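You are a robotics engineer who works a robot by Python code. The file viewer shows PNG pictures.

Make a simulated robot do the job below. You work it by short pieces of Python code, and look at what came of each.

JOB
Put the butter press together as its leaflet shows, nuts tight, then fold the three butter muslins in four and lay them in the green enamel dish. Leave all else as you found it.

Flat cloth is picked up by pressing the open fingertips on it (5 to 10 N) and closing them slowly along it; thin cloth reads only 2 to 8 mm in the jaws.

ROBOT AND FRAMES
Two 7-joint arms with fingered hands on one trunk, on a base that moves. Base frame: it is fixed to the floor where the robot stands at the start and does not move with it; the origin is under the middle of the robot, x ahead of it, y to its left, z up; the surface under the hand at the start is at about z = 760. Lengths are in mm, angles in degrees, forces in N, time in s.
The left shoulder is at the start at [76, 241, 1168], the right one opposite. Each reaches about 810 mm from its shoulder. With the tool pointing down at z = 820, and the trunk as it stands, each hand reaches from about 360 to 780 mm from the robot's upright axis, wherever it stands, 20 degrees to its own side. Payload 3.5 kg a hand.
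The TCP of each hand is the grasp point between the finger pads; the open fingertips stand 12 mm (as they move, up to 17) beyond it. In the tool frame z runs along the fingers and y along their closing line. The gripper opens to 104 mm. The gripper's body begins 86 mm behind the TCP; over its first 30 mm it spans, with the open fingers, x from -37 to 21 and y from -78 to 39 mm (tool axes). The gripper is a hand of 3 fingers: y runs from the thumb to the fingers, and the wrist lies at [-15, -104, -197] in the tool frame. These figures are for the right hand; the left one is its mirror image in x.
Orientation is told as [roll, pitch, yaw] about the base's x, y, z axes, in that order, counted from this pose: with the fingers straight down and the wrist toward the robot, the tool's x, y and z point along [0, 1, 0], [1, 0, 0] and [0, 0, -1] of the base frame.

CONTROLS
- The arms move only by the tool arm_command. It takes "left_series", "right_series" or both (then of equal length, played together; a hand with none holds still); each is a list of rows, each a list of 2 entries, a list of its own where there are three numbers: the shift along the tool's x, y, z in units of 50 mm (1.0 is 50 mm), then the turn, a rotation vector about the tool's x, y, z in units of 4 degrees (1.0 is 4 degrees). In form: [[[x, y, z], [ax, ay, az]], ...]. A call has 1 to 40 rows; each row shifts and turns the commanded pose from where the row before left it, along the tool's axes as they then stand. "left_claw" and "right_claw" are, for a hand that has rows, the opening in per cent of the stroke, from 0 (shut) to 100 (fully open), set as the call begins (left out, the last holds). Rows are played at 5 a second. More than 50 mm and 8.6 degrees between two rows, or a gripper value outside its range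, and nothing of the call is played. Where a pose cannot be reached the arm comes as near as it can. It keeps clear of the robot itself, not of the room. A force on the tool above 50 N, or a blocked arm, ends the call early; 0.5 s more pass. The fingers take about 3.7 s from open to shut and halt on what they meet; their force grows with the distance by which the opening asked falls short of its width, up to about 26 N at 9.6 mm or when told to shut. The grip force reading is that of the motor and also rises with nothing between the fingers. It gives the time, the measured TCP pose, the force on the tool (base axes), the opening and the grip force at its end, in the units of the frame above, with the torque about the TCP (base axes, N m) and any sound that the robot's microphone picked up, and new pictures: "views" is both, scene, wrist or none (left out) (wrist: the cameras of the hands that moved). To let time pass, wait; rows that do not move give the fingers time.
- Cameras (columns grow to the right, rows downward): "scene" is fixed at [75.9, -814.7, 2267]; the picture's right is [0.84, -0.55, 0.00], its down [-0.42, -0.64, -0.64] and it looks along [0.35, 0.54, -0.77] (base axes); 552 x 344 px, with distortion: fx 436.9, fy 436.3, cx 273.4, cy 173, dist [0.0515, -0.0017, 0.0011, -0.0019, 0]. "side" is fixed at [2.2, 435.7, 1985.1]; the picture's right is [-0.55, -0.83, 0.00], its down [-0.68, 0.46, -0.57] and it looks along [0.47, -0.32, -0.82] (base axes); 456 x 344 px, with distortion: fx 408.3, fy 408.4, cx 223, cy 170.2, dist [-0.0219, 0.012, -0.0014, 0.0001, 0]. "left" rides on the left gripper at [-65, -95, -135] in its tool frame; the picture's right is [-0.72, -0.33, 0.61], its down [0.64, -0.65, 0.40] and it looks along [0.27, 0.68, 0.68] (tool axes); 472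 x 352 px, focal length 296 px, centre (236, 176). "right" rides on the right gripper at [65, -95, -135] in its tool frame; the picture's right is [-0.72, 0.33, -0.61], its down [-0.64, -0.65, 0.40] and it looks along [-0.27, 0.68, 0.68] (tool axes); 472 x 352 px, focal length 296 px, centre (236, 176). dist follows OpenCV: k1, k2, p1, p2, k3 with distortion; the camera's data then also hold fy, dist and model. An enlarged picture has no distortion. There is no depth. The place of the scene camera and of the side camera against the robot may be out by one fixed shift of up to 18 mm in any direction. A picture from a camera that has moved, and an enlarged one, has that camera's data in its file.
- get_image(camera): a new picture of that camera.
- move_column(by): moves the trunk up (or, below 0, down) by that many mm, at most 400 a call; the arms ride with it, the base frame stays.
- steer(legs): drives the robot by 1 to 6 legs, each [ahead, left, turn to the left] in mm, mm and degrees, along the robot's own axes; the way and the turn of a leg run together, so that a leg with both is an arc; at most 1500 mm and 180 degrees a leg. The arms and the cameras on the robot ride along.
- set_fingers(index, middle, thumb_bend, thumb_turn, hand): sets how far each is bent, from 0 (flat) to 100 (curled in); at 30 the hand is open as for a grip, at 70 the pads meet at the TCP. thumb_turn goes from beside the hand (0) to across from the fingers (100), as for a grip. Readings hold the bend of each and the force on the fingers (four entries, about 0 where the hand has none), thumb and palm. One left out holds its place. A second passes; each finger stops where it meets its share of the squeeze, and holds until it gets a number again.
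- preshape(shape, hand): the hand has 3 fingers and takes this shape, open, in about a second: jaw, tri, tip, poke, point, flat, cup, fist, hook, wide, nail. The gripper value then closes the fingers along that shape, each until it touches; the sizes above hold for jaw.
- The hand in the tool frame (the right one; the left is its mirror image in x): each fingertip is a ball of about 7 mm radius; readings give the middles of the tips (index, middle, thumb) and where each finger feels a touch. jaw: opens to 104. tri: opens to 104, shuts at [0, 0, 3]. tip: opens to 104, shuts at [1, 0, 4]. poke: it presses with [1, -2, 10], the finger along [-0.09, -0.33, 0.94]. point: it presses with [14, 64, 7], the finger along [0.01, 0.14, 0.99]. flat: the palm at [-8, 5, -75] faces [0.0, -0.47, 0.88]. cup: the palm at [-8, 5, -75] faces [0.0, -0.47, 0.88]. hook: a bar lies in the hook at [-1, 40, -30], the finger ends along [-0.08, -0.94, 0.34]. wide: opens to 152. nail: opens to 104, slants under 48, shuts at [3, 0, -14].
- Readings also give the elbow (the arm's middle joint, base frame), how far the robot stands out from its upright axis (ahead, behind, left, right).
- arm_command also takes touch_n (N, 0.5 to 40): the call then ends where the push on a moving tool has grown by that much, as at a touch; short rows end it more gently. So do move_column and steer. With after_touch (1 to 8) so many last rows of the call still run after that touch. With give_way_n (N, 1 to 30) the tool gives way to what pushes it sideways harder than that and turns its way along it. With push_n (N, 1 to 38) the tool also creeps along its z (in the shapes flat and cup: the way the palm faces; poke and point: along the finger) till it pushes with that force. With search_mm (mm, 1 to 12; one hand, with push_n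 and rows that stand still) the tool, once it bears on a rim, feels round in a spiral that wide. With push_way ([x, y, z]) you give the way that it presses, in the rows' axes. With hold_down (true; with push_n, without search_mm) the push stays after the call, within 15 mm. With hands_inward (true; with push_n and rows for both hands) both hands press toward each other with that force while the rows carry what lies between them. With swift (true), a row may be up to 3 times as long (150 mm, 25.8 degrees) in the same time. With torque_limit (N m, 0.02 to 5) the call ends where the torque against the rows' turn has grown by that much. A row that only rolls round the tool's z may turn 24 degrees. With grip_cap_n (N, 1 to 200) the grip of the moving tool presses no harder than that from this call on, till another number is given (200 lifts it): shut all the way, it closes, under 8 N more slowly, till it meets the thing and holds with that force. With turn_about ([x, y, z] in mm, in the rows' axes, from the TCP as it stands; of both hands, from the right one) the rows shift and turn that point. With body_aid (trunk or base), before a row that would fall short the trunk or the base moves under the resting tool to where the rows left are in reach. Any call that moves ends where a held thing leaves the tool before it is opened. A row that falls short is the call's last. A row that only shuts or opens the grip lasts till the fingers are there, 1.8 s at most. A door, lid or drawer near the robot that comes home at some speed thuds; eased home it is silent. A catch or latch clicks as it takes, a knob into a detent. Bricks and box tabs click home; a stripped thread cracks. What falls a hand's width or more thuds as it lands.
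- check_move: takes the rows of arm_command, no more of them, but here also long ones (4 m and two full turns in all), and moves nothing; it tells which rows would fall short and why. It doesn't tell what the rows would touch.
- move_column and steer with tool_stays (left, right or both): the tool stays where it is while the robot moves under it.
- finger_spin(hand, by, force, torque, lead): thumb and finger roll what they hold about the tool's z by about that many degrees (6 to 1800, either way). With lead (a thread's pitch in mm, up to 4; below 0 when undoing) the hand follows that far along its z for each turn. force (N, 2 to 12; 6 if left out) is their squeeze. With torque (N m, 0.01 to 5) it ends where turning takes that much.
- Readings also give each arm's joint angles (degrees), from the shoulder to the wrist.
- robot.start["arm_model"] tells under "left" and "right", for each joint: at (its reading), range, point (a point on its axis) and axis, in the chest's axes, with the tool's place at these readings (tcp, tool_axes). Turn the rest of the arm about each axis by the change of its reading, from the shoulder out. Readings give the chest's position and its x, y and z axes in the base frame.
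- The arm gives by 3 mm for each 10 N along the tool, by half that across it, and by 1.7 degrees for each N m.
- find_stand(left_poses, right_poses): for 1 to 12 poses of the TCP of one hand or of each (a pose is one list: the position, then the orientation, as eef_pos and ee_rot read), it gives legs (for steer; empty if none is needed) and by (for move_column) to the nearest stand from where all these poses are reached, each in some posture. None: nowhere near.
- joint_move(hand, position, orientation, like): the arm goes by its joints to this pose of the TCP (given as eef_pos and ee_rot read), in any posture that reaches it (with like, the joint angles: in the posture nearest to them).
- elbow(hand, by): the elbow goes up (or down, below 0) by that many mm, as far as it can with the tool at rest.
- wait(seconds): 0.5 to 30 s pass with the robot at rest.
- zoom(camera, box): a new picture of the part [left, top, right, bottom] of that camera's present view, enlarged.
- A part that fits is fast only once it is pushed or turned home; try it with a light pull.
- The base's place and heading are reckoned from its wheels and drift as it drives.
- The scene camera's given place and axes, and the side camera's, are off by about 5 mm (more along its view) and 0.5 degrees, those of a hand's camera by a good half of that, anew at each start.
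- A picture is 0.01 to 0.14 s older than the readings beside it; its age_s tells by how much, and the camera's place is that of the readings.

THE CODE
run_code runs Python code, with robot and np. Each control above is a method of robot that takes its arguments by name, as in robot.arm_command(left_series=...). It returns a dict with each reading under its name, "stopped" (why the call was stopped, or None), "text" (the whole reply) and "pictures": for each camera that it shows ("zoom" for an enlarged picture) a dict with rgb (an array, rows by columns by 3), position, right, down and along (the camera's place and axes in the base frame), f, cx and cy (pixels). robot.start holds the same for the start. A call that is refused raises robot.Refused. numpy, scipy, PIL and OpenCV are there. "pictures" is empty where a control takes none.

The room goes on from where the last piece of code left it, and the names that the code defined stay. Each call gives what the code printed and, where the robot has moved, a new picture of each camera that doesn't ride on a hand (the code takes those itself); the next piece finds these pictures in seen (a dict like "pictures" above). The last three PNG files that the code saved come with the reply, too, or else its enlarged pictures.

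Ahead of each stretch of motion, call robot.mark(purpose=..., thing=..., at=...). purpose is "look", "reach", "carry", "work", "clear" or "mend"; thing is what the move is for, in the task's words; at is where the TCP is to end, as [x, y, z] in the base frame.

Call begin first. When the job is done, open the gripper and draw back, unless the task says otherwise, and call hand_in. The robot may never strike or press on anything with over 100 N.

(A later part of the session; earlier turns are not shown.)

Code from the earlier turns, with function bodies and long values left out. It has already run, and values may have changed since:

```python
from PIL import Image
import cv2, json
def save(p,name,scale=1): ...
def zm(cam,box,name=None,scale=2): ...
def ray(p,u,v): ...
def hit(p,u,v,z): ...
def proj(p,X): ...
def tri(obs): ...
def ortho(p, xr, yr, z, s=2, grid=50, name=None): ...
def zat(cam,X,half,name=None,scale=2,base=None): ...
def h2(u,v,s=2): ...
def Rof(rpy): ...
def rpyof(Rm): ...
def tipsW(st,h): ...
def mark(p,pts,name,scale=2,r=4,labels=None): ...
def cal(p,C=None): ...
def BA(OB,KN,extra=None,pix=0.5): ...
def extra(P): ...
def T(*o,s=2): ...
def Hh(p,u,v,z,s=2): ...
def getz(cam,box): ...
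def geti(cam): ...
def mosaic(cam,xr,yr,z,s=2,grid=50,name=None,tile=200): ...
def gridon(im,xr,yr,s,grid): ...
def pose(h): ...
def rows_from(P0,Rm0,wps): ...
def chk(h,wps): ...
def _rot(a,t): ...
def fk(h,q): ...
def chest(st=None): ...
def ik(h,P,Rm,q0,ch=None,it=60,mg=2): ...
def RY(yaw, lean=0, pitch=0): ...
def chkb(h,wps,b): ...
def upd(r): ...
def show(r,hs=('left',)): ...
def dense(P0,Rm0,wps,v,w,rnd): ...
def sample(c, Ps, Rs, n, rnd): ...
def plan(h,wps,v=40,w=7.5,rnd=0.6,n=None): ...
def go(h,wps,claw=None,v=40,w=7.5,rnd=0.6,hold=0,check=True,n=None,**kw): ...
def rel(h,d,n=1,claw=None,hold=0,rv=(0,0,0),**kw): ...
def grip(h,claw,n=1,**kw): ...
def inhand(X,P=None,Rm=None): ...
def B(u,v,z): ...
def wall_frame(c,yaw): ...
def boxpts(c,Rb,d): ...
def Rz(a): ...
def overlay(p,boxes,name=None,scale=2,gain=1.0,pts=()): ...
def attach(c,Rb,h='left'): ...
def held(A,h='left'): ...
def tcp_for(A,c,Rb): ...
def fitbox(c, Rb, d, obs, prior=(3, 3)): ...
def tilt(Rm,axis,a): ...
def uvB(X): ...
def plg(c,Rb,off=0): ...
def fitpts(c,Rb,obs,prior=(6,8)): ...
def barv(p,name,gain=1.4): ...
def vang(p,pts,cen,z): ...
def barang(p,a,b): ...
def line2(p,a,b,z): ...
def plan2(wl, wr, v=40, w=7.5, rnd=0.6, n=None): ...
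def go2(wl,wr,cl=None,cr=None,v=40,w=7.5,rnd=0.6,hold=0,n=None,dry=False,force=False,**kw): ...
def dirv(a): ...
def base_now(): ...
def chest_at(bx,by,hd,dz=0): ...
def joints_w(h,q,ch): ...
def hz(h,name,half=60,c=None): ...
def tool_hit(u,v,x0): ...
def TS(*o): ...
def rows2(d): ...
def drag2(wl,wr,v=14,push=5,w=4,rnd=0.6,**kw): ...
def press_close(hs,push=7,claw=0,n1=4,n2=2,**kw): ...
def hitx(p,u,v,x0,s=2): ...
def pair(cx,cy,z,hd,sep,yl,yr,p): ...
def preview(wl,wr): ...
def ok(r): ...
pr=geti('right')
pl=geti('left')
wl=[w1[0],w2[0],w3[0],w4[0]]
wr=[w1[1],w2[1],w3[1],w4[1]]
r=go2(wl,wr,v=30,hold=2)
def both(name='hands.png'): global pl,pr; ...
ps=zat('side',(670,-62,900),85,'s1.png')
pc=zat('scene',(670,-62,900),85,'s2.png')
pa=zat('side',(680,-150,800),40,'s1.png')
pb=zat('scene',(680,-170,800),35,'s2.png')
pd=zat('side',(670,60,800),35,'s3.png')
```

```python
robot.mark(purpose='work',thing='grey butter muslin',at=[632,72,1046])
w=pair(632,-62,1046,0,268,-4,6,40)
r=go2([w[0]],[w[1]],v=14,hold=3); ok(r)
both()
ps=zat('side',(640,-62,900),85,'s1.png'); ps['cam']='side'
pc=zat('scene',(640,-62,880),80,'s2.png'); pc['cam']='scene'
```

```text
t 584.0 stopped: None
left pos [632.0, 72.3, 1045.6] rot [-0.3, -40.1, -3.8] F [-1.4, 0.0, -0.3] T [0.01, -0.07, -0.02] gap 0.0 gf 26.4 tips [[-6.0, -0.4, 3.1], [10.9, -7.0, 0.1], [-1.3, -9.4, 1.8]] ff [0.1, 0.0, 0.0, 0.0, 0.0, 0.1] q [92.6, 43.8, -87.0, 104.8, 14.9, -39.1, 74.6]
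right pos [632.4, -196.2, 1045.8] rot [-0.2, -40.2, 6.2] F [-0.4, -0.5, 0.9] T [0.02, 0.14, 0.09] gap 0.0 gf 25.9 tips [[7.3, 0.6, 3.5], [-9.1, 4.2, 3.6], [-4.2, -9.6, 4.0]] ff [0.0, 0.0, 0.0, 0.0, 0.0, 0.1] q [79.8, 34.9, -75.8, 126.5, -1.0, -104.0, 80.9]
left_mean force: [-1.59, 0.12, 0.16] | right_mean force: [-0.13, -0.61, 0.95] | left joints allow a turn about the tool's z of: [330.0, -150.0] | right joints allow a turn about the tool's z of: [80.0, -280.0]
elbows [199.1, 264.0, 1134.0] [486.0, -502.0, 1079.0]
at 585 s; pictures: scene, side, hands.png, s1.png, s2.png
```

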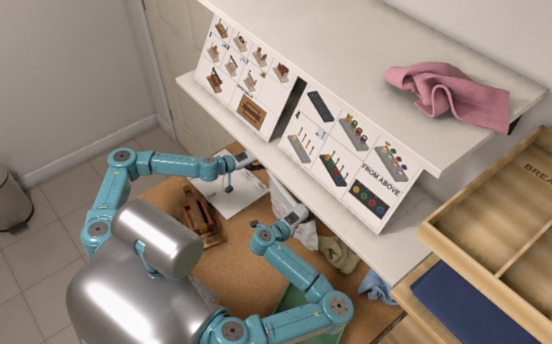

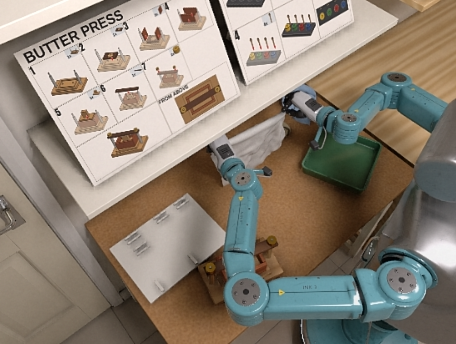

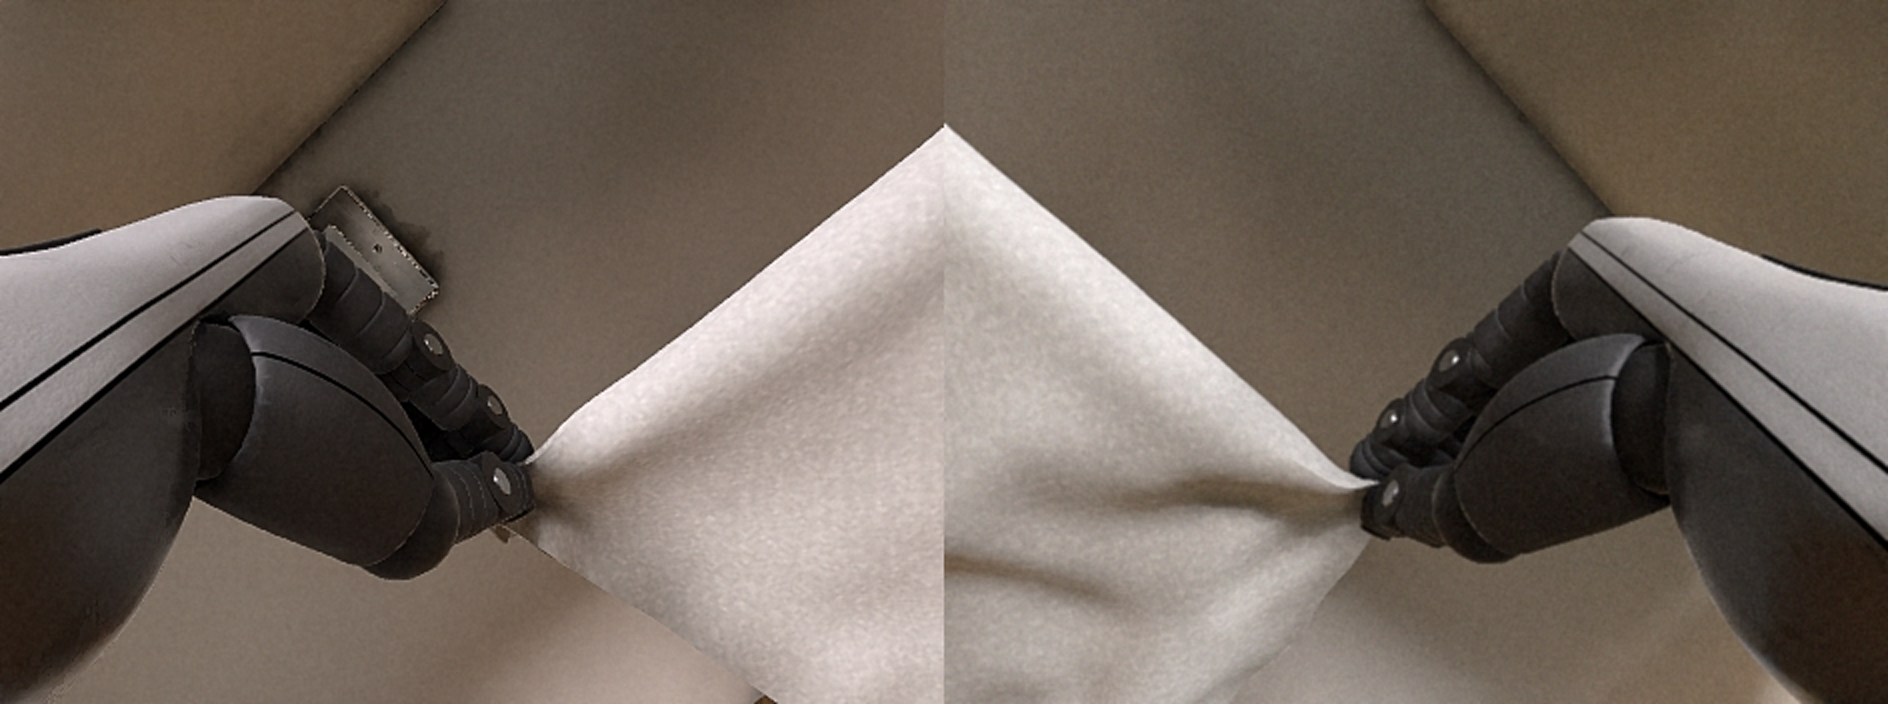

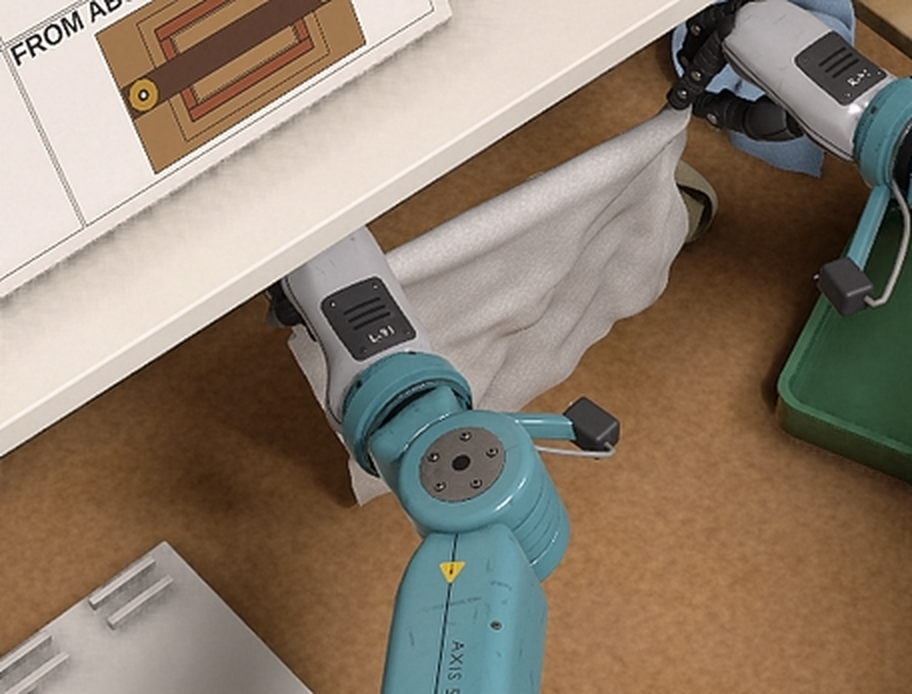

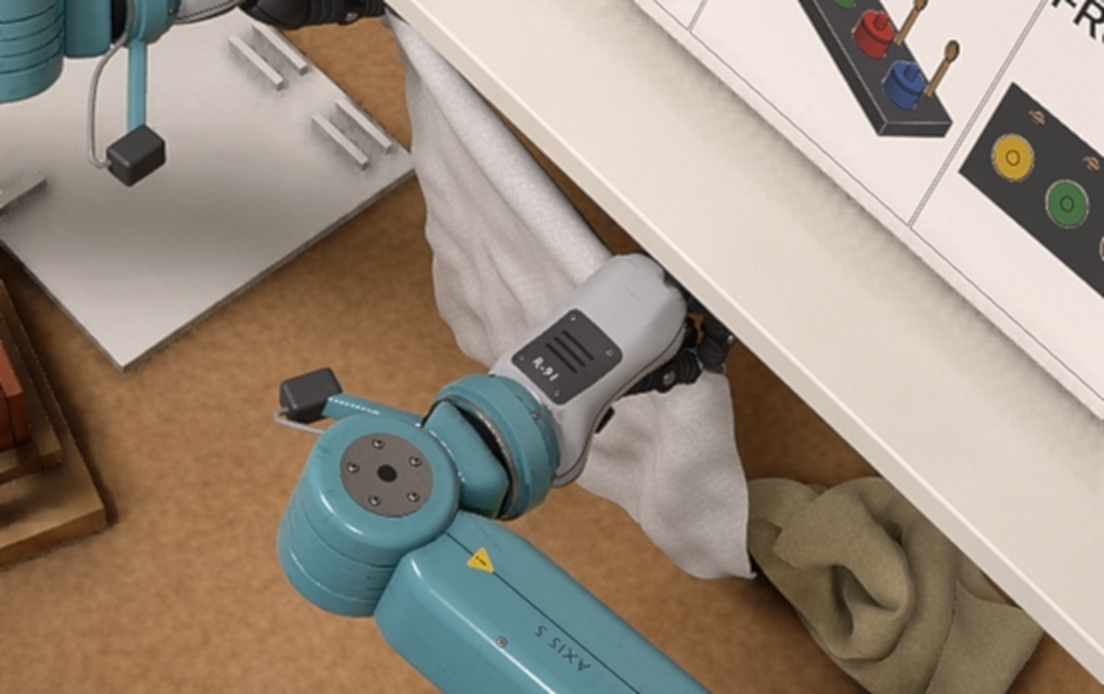

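```python
print(Hh(ps,359,505,772),Hh(pc,756,577,780))
robot.mark(purpose='work',thing='grey butter muslin',at=[497,73,893])
W=[pair(606,-62,1024,0,269,-4,6,36),pair(553,-62,960,0,270,-4,6,23),pair(497,-62,893,0,270,-3,5,8)]
r=go2([w[0] for w in W],[w[1] for w in W],v=24); ok(r)
both()
a=mosaic('side',(440,720),(-260,110),762,s=2.5,grid=50,name='m_side.png')
b=mosaic('scene',(440,720),(-260,110),762,s=2.5,grid=50,name='m_scene.png')
```

```text
[649.7  17.  772. ] [ 692.3 -212.8  780. ]
t 587.9 stopped: None
left pos [496.7, 73.7, 893.2] rot [0.0, -7.9, -3.0] F [0.1, -0.2, 0.3] T [0.01, 0.03, -0.01] gap 0.0 gf 26.2 tips [[-6.0, -0.4, 3.1], [11.0, -5.6, 1.4], [-0.8, -8.1, 0.7]] ff [0.1, 0.0, 0.0, 0.1, 0.1, 0.0] q [94.3, 50.6, -101.0, 117.7, 39.5, -51.3, 64.2]
right pos [496.4, -196.9, 893.1] rot [0.1, -7.7, 5.0] F [-0.3, 2.0, 0.4] T [-0.23, 0.0, -0.15] gap 0.0 gf 25.9 tips [[7.3, 0.6, 3.5], [-9.7, 3.7, 5.2], [-3.6, -8.1, 3.0]] ff [0.1, 0.0, 0.1, 0.0, 0.0, 0.0] q [66.9, 28.9, -78.0, 131.7, 18.8, -115.0, 94.4]
left joints allow a turn about the tool's z of: [30.0, -130.0] | right joints allow a turn about the tool's z of: [0.0, -280.0]
elbows [167.0, 282.0, 1135.0] [464.0, -480.0, 1016.0]
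at 588 s; pictures: scene, side, hands.png, m_side.png, m_scene.png
```

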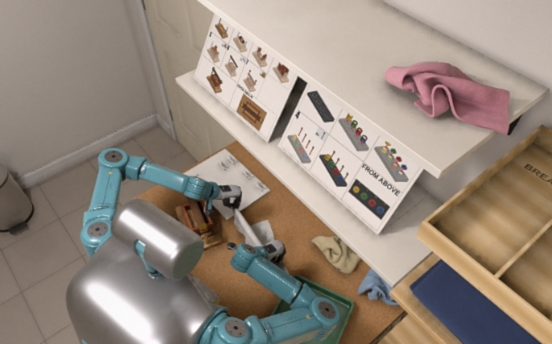

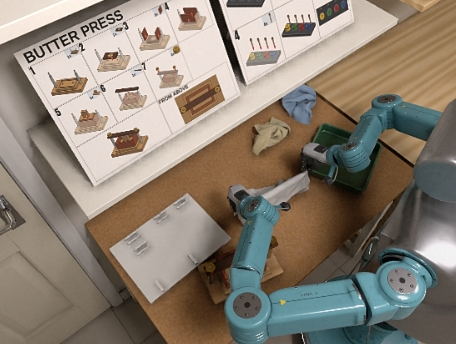

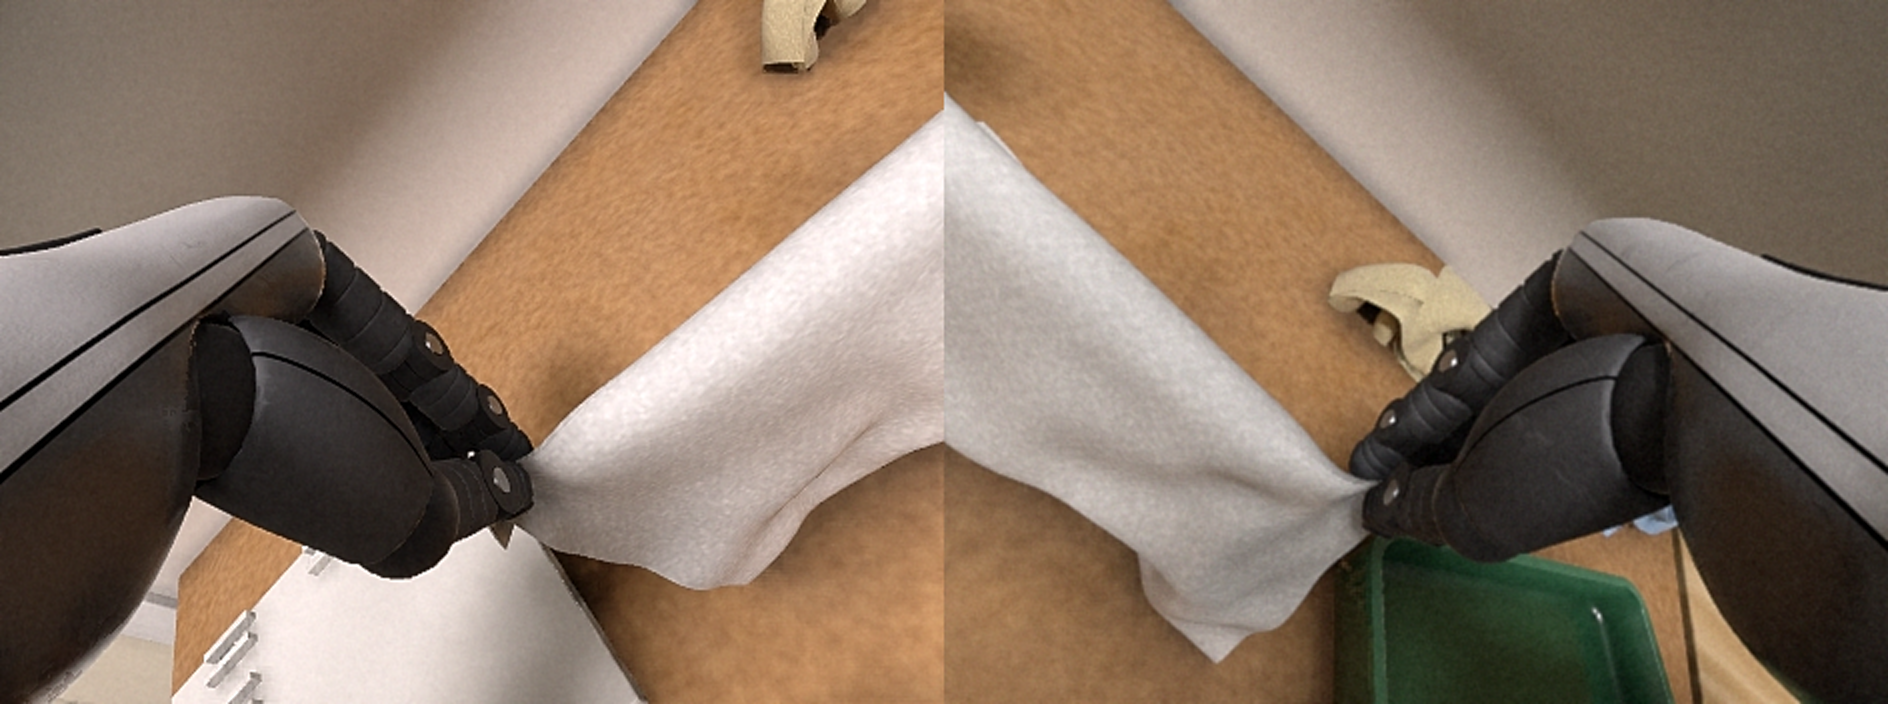

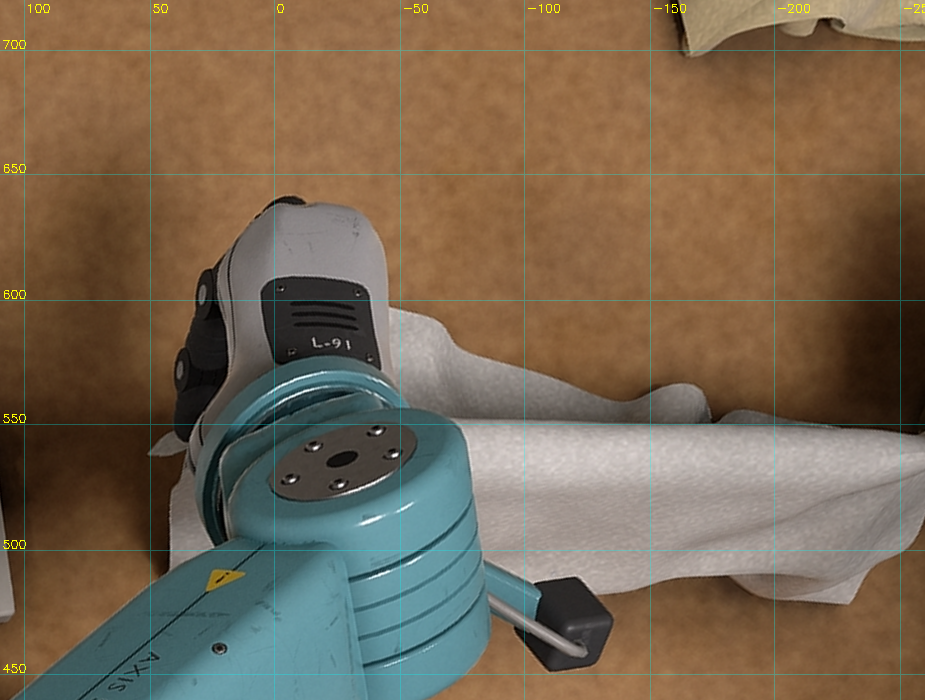

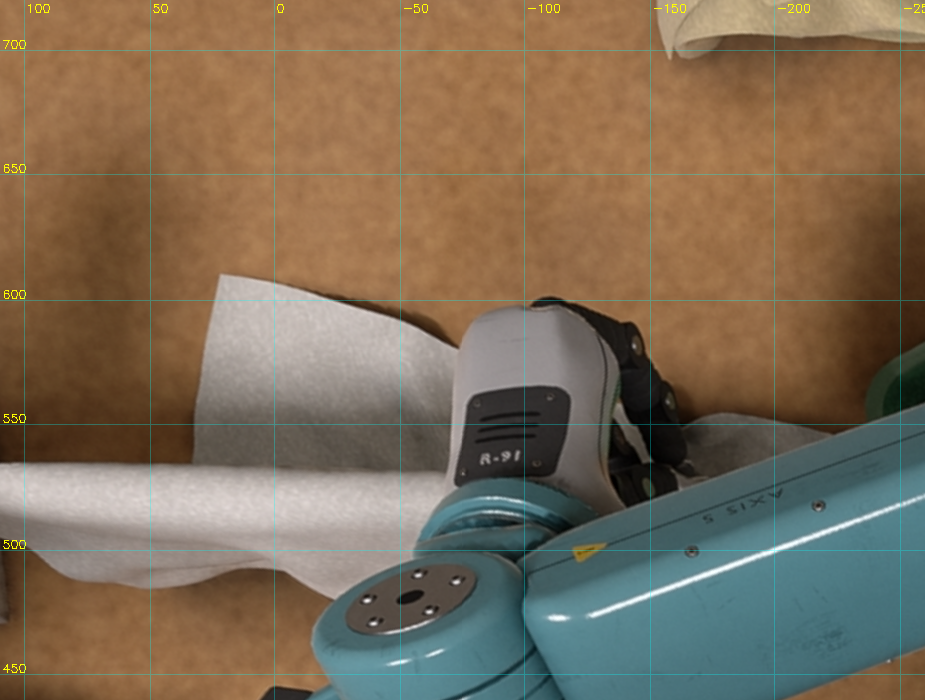

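```python
pa=zat('side',(520,-170,780),40,'s1.png'); pa['cam']='side'
pb=zat('scene',(540,-180,770),30,'s2.png'); pb['cam']='scene'
c=hz('right','r2.png',half=110,c=(490,-190,790))
```

```text
at 588 s; pictures: s1.png, s2.png, r2.png
```

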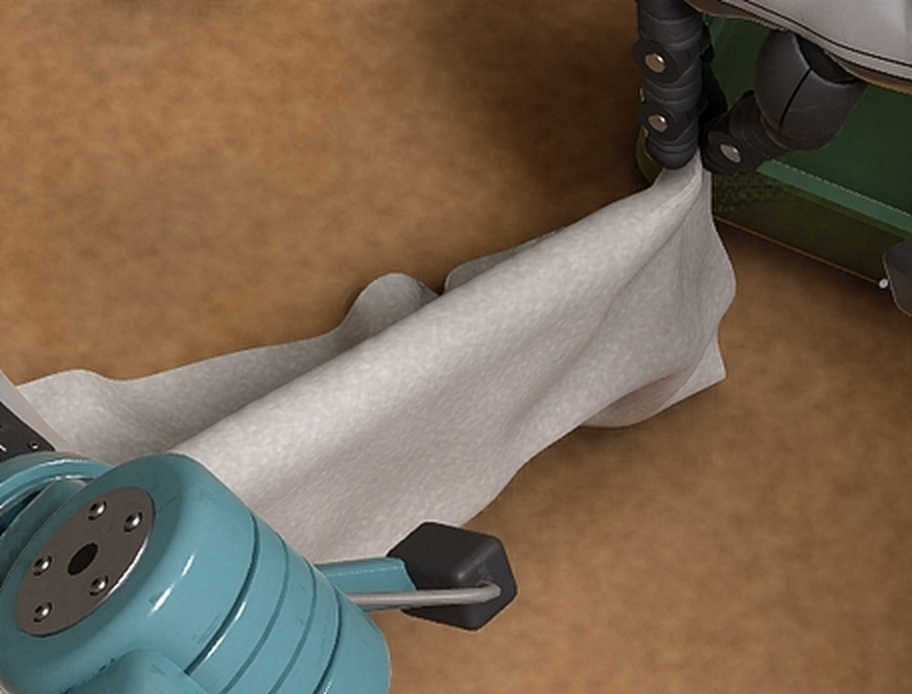

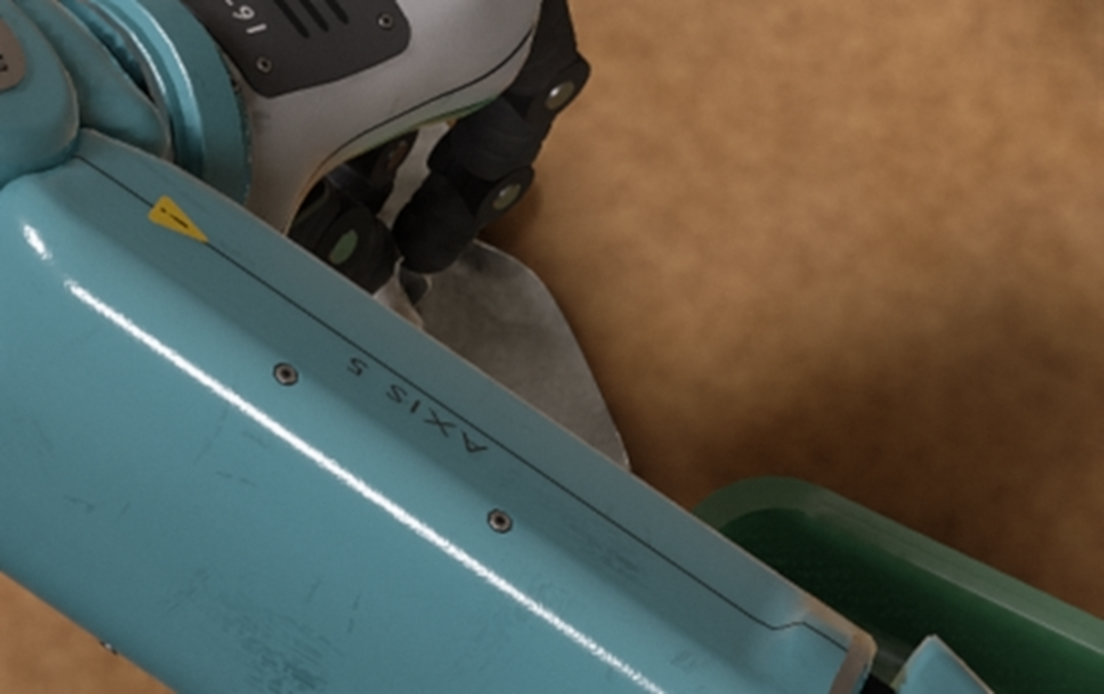

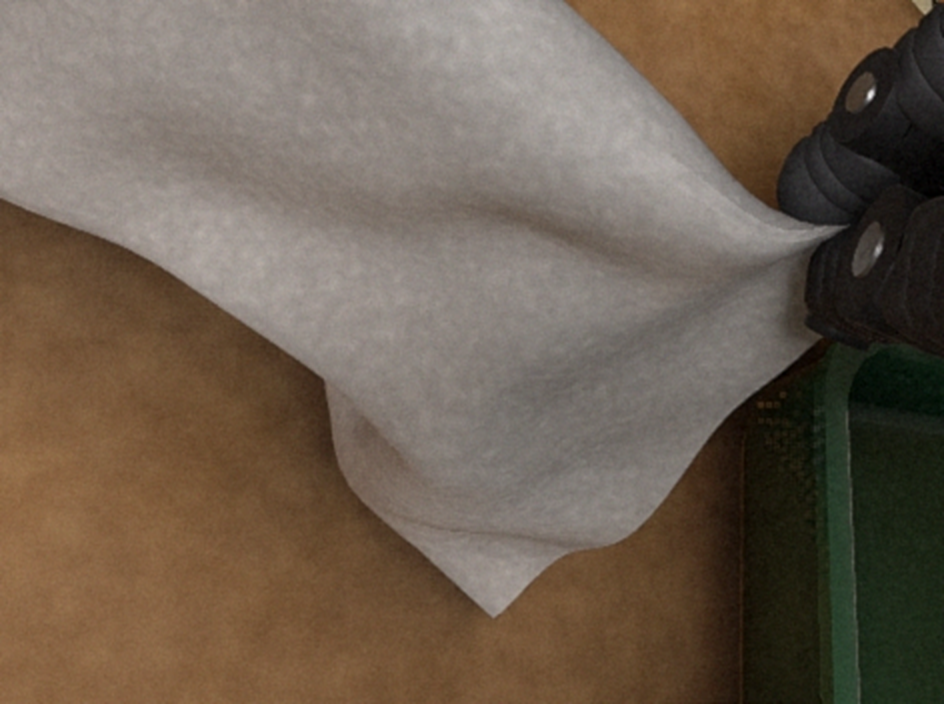

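```python
robot.mark(purpose='mend',thing='grey butter muslin',at=[560,91,1004])
W=[pair(545,-54,985,0,270,-4,6,25),pair(612,-46,1048,0,271,-4,6,40),pair(668,-44,1056,0,271,-4,6,43)]
r=go2([w[0] for w in W],[w[1] for w in W],v=32,hold=2); ok(r)
ps=zat('side',(680,-44,880),75,'s1.png'); ps['cam']='side'
pc=zat('scene',(680,-44,850),70,'s2.png'); pc['cam']='scene'
```

```text
t 591.0 stopped: None
left pos [668.0, 91.4, 1056.5] rot [-0.1, -42.9, -3.9] F [-2.0, -0.1, 0.0] T [0.04, -0.05, 0.01] gap 0.0 gf 25.7 tips [[-6.0, -0.4, 3.1], [11.0, -5.6, 1.4], [0.1, -8.8, 1.1]] ff [0.0, 0.1, 0.0, 0.0, 0.0, 0.1] q [93.3, 40.6, -86.9, 94.7, 13.8, -31.9, 74.4]
right pos [667.6, -180.1, 1056.8] rot [0.1, -42.8, 5.6] F [0.1, -0.3, 0.5] T [0.02, 0.11, 0.11] gap 0.0 gf 26.2 tips [[7.3, 0.6, 3.5], [-10.3, 3.5, 4.4], [-3.6, -8.1, 3.0]] ff [0.0, 0.0, 0.0, 0.1, 0.1, 0.1] q [96.4, 34.1, -92.4, 118.4, 6.5, -97.7, 94.0]
left_mean force: [-2.18, 0.03, 0.05] | right_mean force: [0.09, -0.27, 0.65] | left joints allow a turn about the tool's z of: [120.0, -170.0] | right joints allow a turn about the tool's z of: [70.0, -90.0]
elbows [213.0, 255.0, 1135.0] [499.0, -493.0, 1144.0]
at 592 s; pictures: scene, side, s1.png, s2.png
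```

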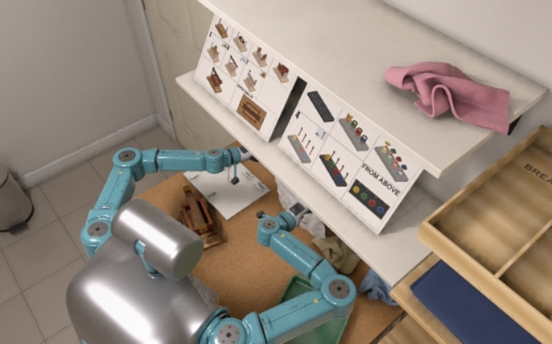

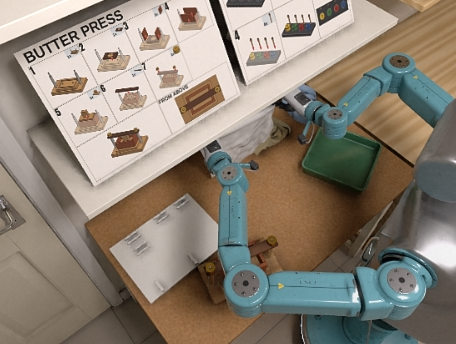

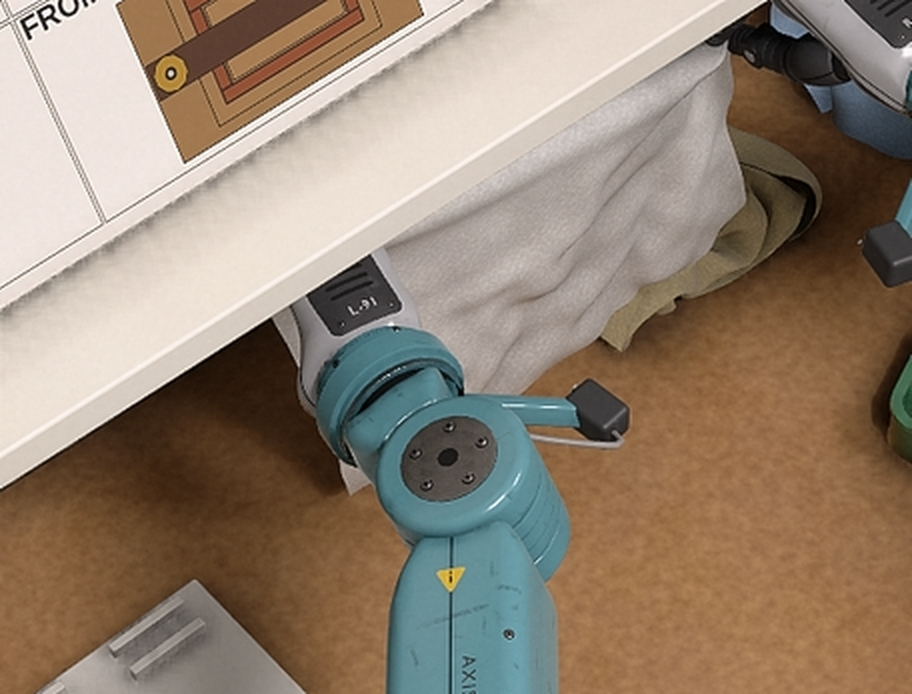

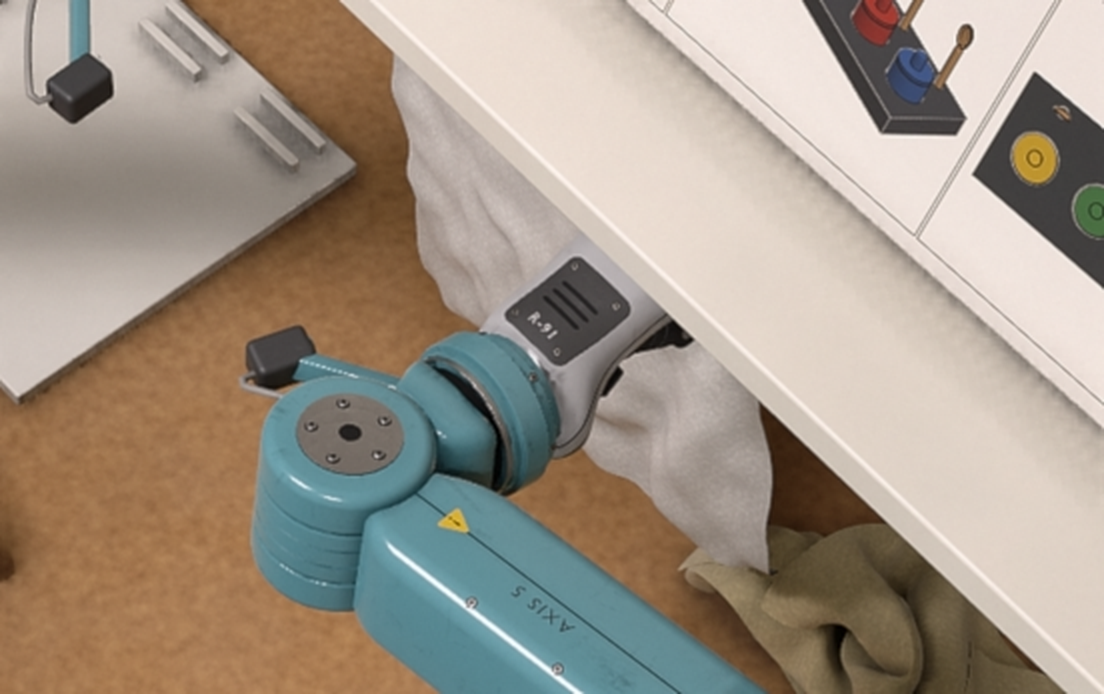

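```python
for uv in [(712,243),(745,200),(690,262),(655,283)]: print('R',uv,TS((pc,768,572),(ps,*uv)))
for uv in [(445,305),(420,260),(465,330)]: print('L',uv,TS((pc,*uv),(ps,350,495)))
pa=zat('side',(700,-190,820),28,'s1.png'); pa['cam']='side'
pb=zat('scene',(700,-170,820),28,'s2.png'); pb['cam']='scene'
```

```text
R (712, 243) (array([ 692.2, -212.4,  842.4]), array([5.1, 5.1]))
R (745, 200) (array([ 680.8, -226.3,  878.8]), array([1.1, 1.1]))
R (690, 262) (array([ 700.4, -204.2,  822.4]), array([5.5, 5.5]))
R (655, 283) (array([ 714. , -192. ,  794.5]), array([4.1, 4.1]))
L (445, 305) (array([688.9,  39.1, 773.8]), array([4.7, 4.7]))
L (420, 260) (array([676.3,  49.8, 805.3]), array([0., 0.]))
L (465, 330) (array([698.6,  32.3, 753.6]), array([6.3, 6.3]))
at 593 s; pictures: s1.png, s2.png
```

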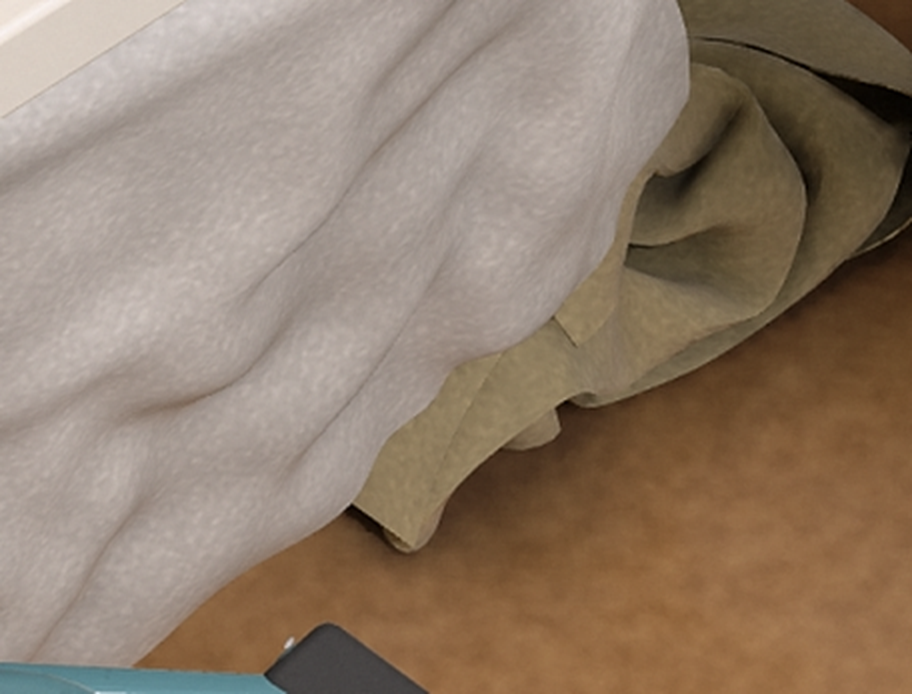

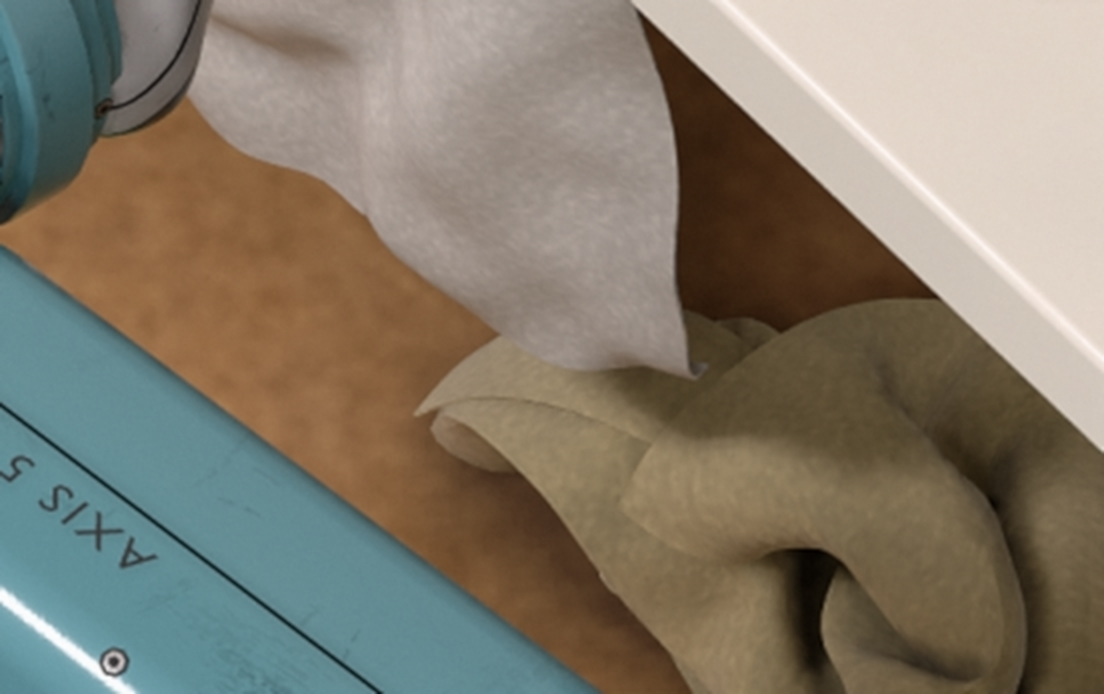

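```python
robot.mark(purpose='work',thing='grey butter muslin',at=[505,92,950])
W=[pair(660,-44,1022,0,271,-4,6,38),pair(600,-44,998,0,271,-4,7,30),pair(545,-44,975,0,271,-4,9,22),pair(505,-44,948,0,271,-4,11,14)]
r=go2([w[0] for w in W],[w[1] for w in W],v=30); ok(r)
both()
a=mosaic('side',(440,720),(-260,130),762,s=2.4,grid=50,name='m_side.png')
b=mosaic('scene',(440,720),(-260,130),762,s=2.4,grid=50,name='m_scene.png')
```

```text
t 595.7 stopped: None
left pos [504.5, 91.3, 947.3] rot [0.2, -14.1, -3.8] F [-0.2, -0.2, -0.8] T [-0.01, -0.13, 0.0] gap 0.0 gf 26.1 tips [[-6.0, -0.4, 3.1], [11.0, -5.6, 1.4], [-0.1, -8.2, 1.0]] ff [0.1, 0.0, 0.0, 0.1, 0.0, 0.0] q [100.5, 55.5, -100.8, 120.6, 41.0, -48.2, 62.6]
right pos [505.1, -180.1, 947.0] rot [-0.1, -14.1, 11.5] F [-0.3, 0.5, 0.3] T [0.0, 0.0, -0.03] gap 0.0 gf 25.6 tips [[7.3, 0.6, 3.5], [-10.4, 4.2, 4.9], [-3.6, -8.1, 3.0]] ff [0.0, 0.0, 0.0, 0.0, 0.1, 0.0] q [85.5, 29.2, -88.0, 134.7, 27.8, -110.9, 100.6]
left joints allow a turn about the tool's z of: [20.0, -130.0] | right joints allow a turn about the tool's z of: [60.0, -270.0]
elbows [144.0, 293.0, 1158.0] [495.0, -470.0, 1094.0]
at 596 s; pictures: scene, side, hands.png, m_side.png, m_scene.png
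```

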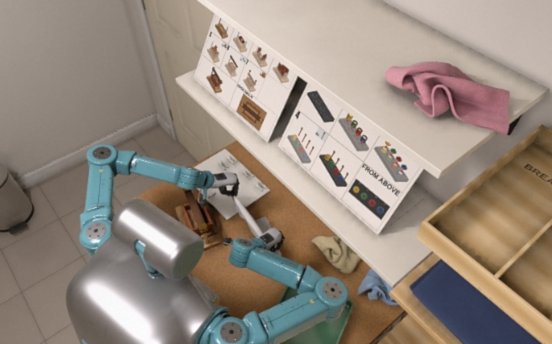

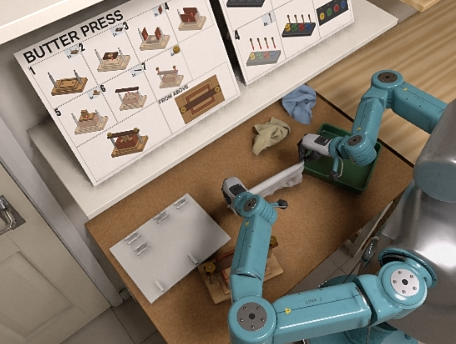

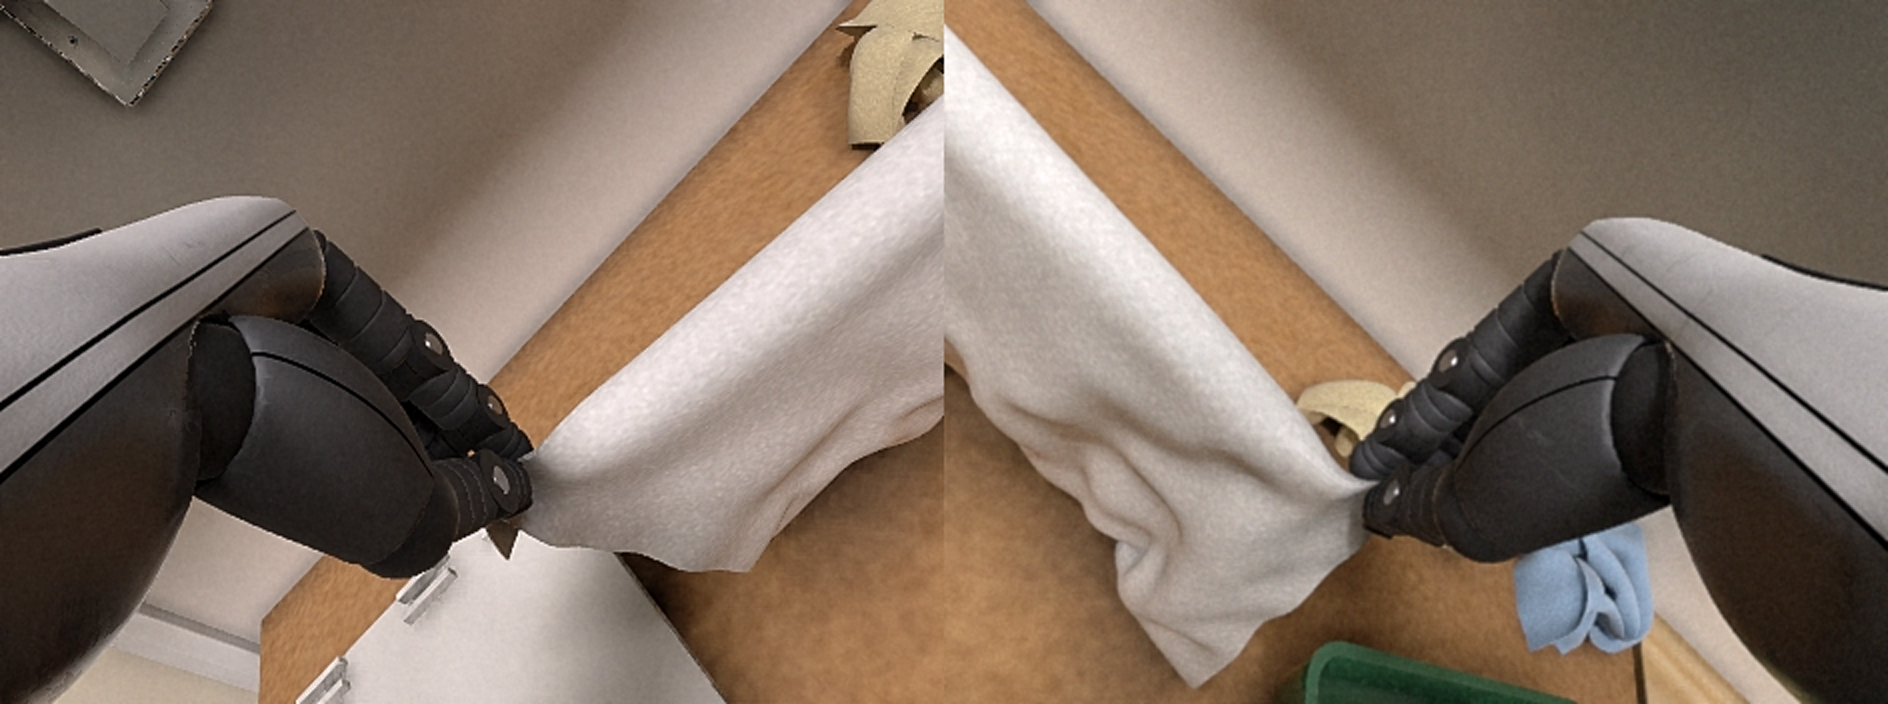

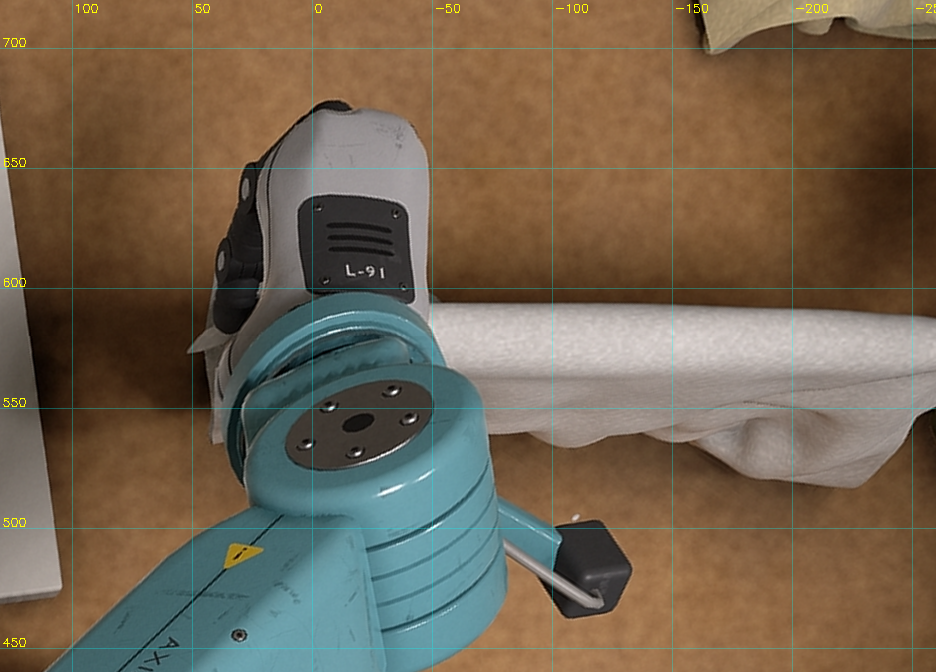

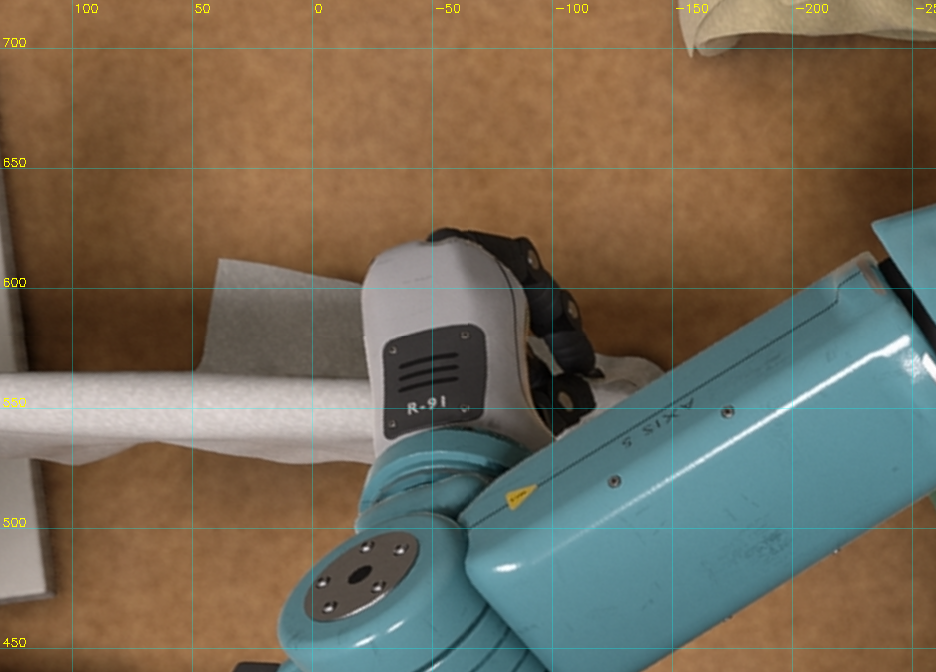

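```python
c=hz('right','r2.png',half=120,c=(510,-180,830))
pa=zat('side',(515,-190,840),32,'s1.png'); pa['cam']='side'
pb=zat('scene',(515,-180,920),22,'s2.png'); pb['cam']='scene'
```

```text
at 596 s; pictures: r2.png, s1.png, s2.png
```

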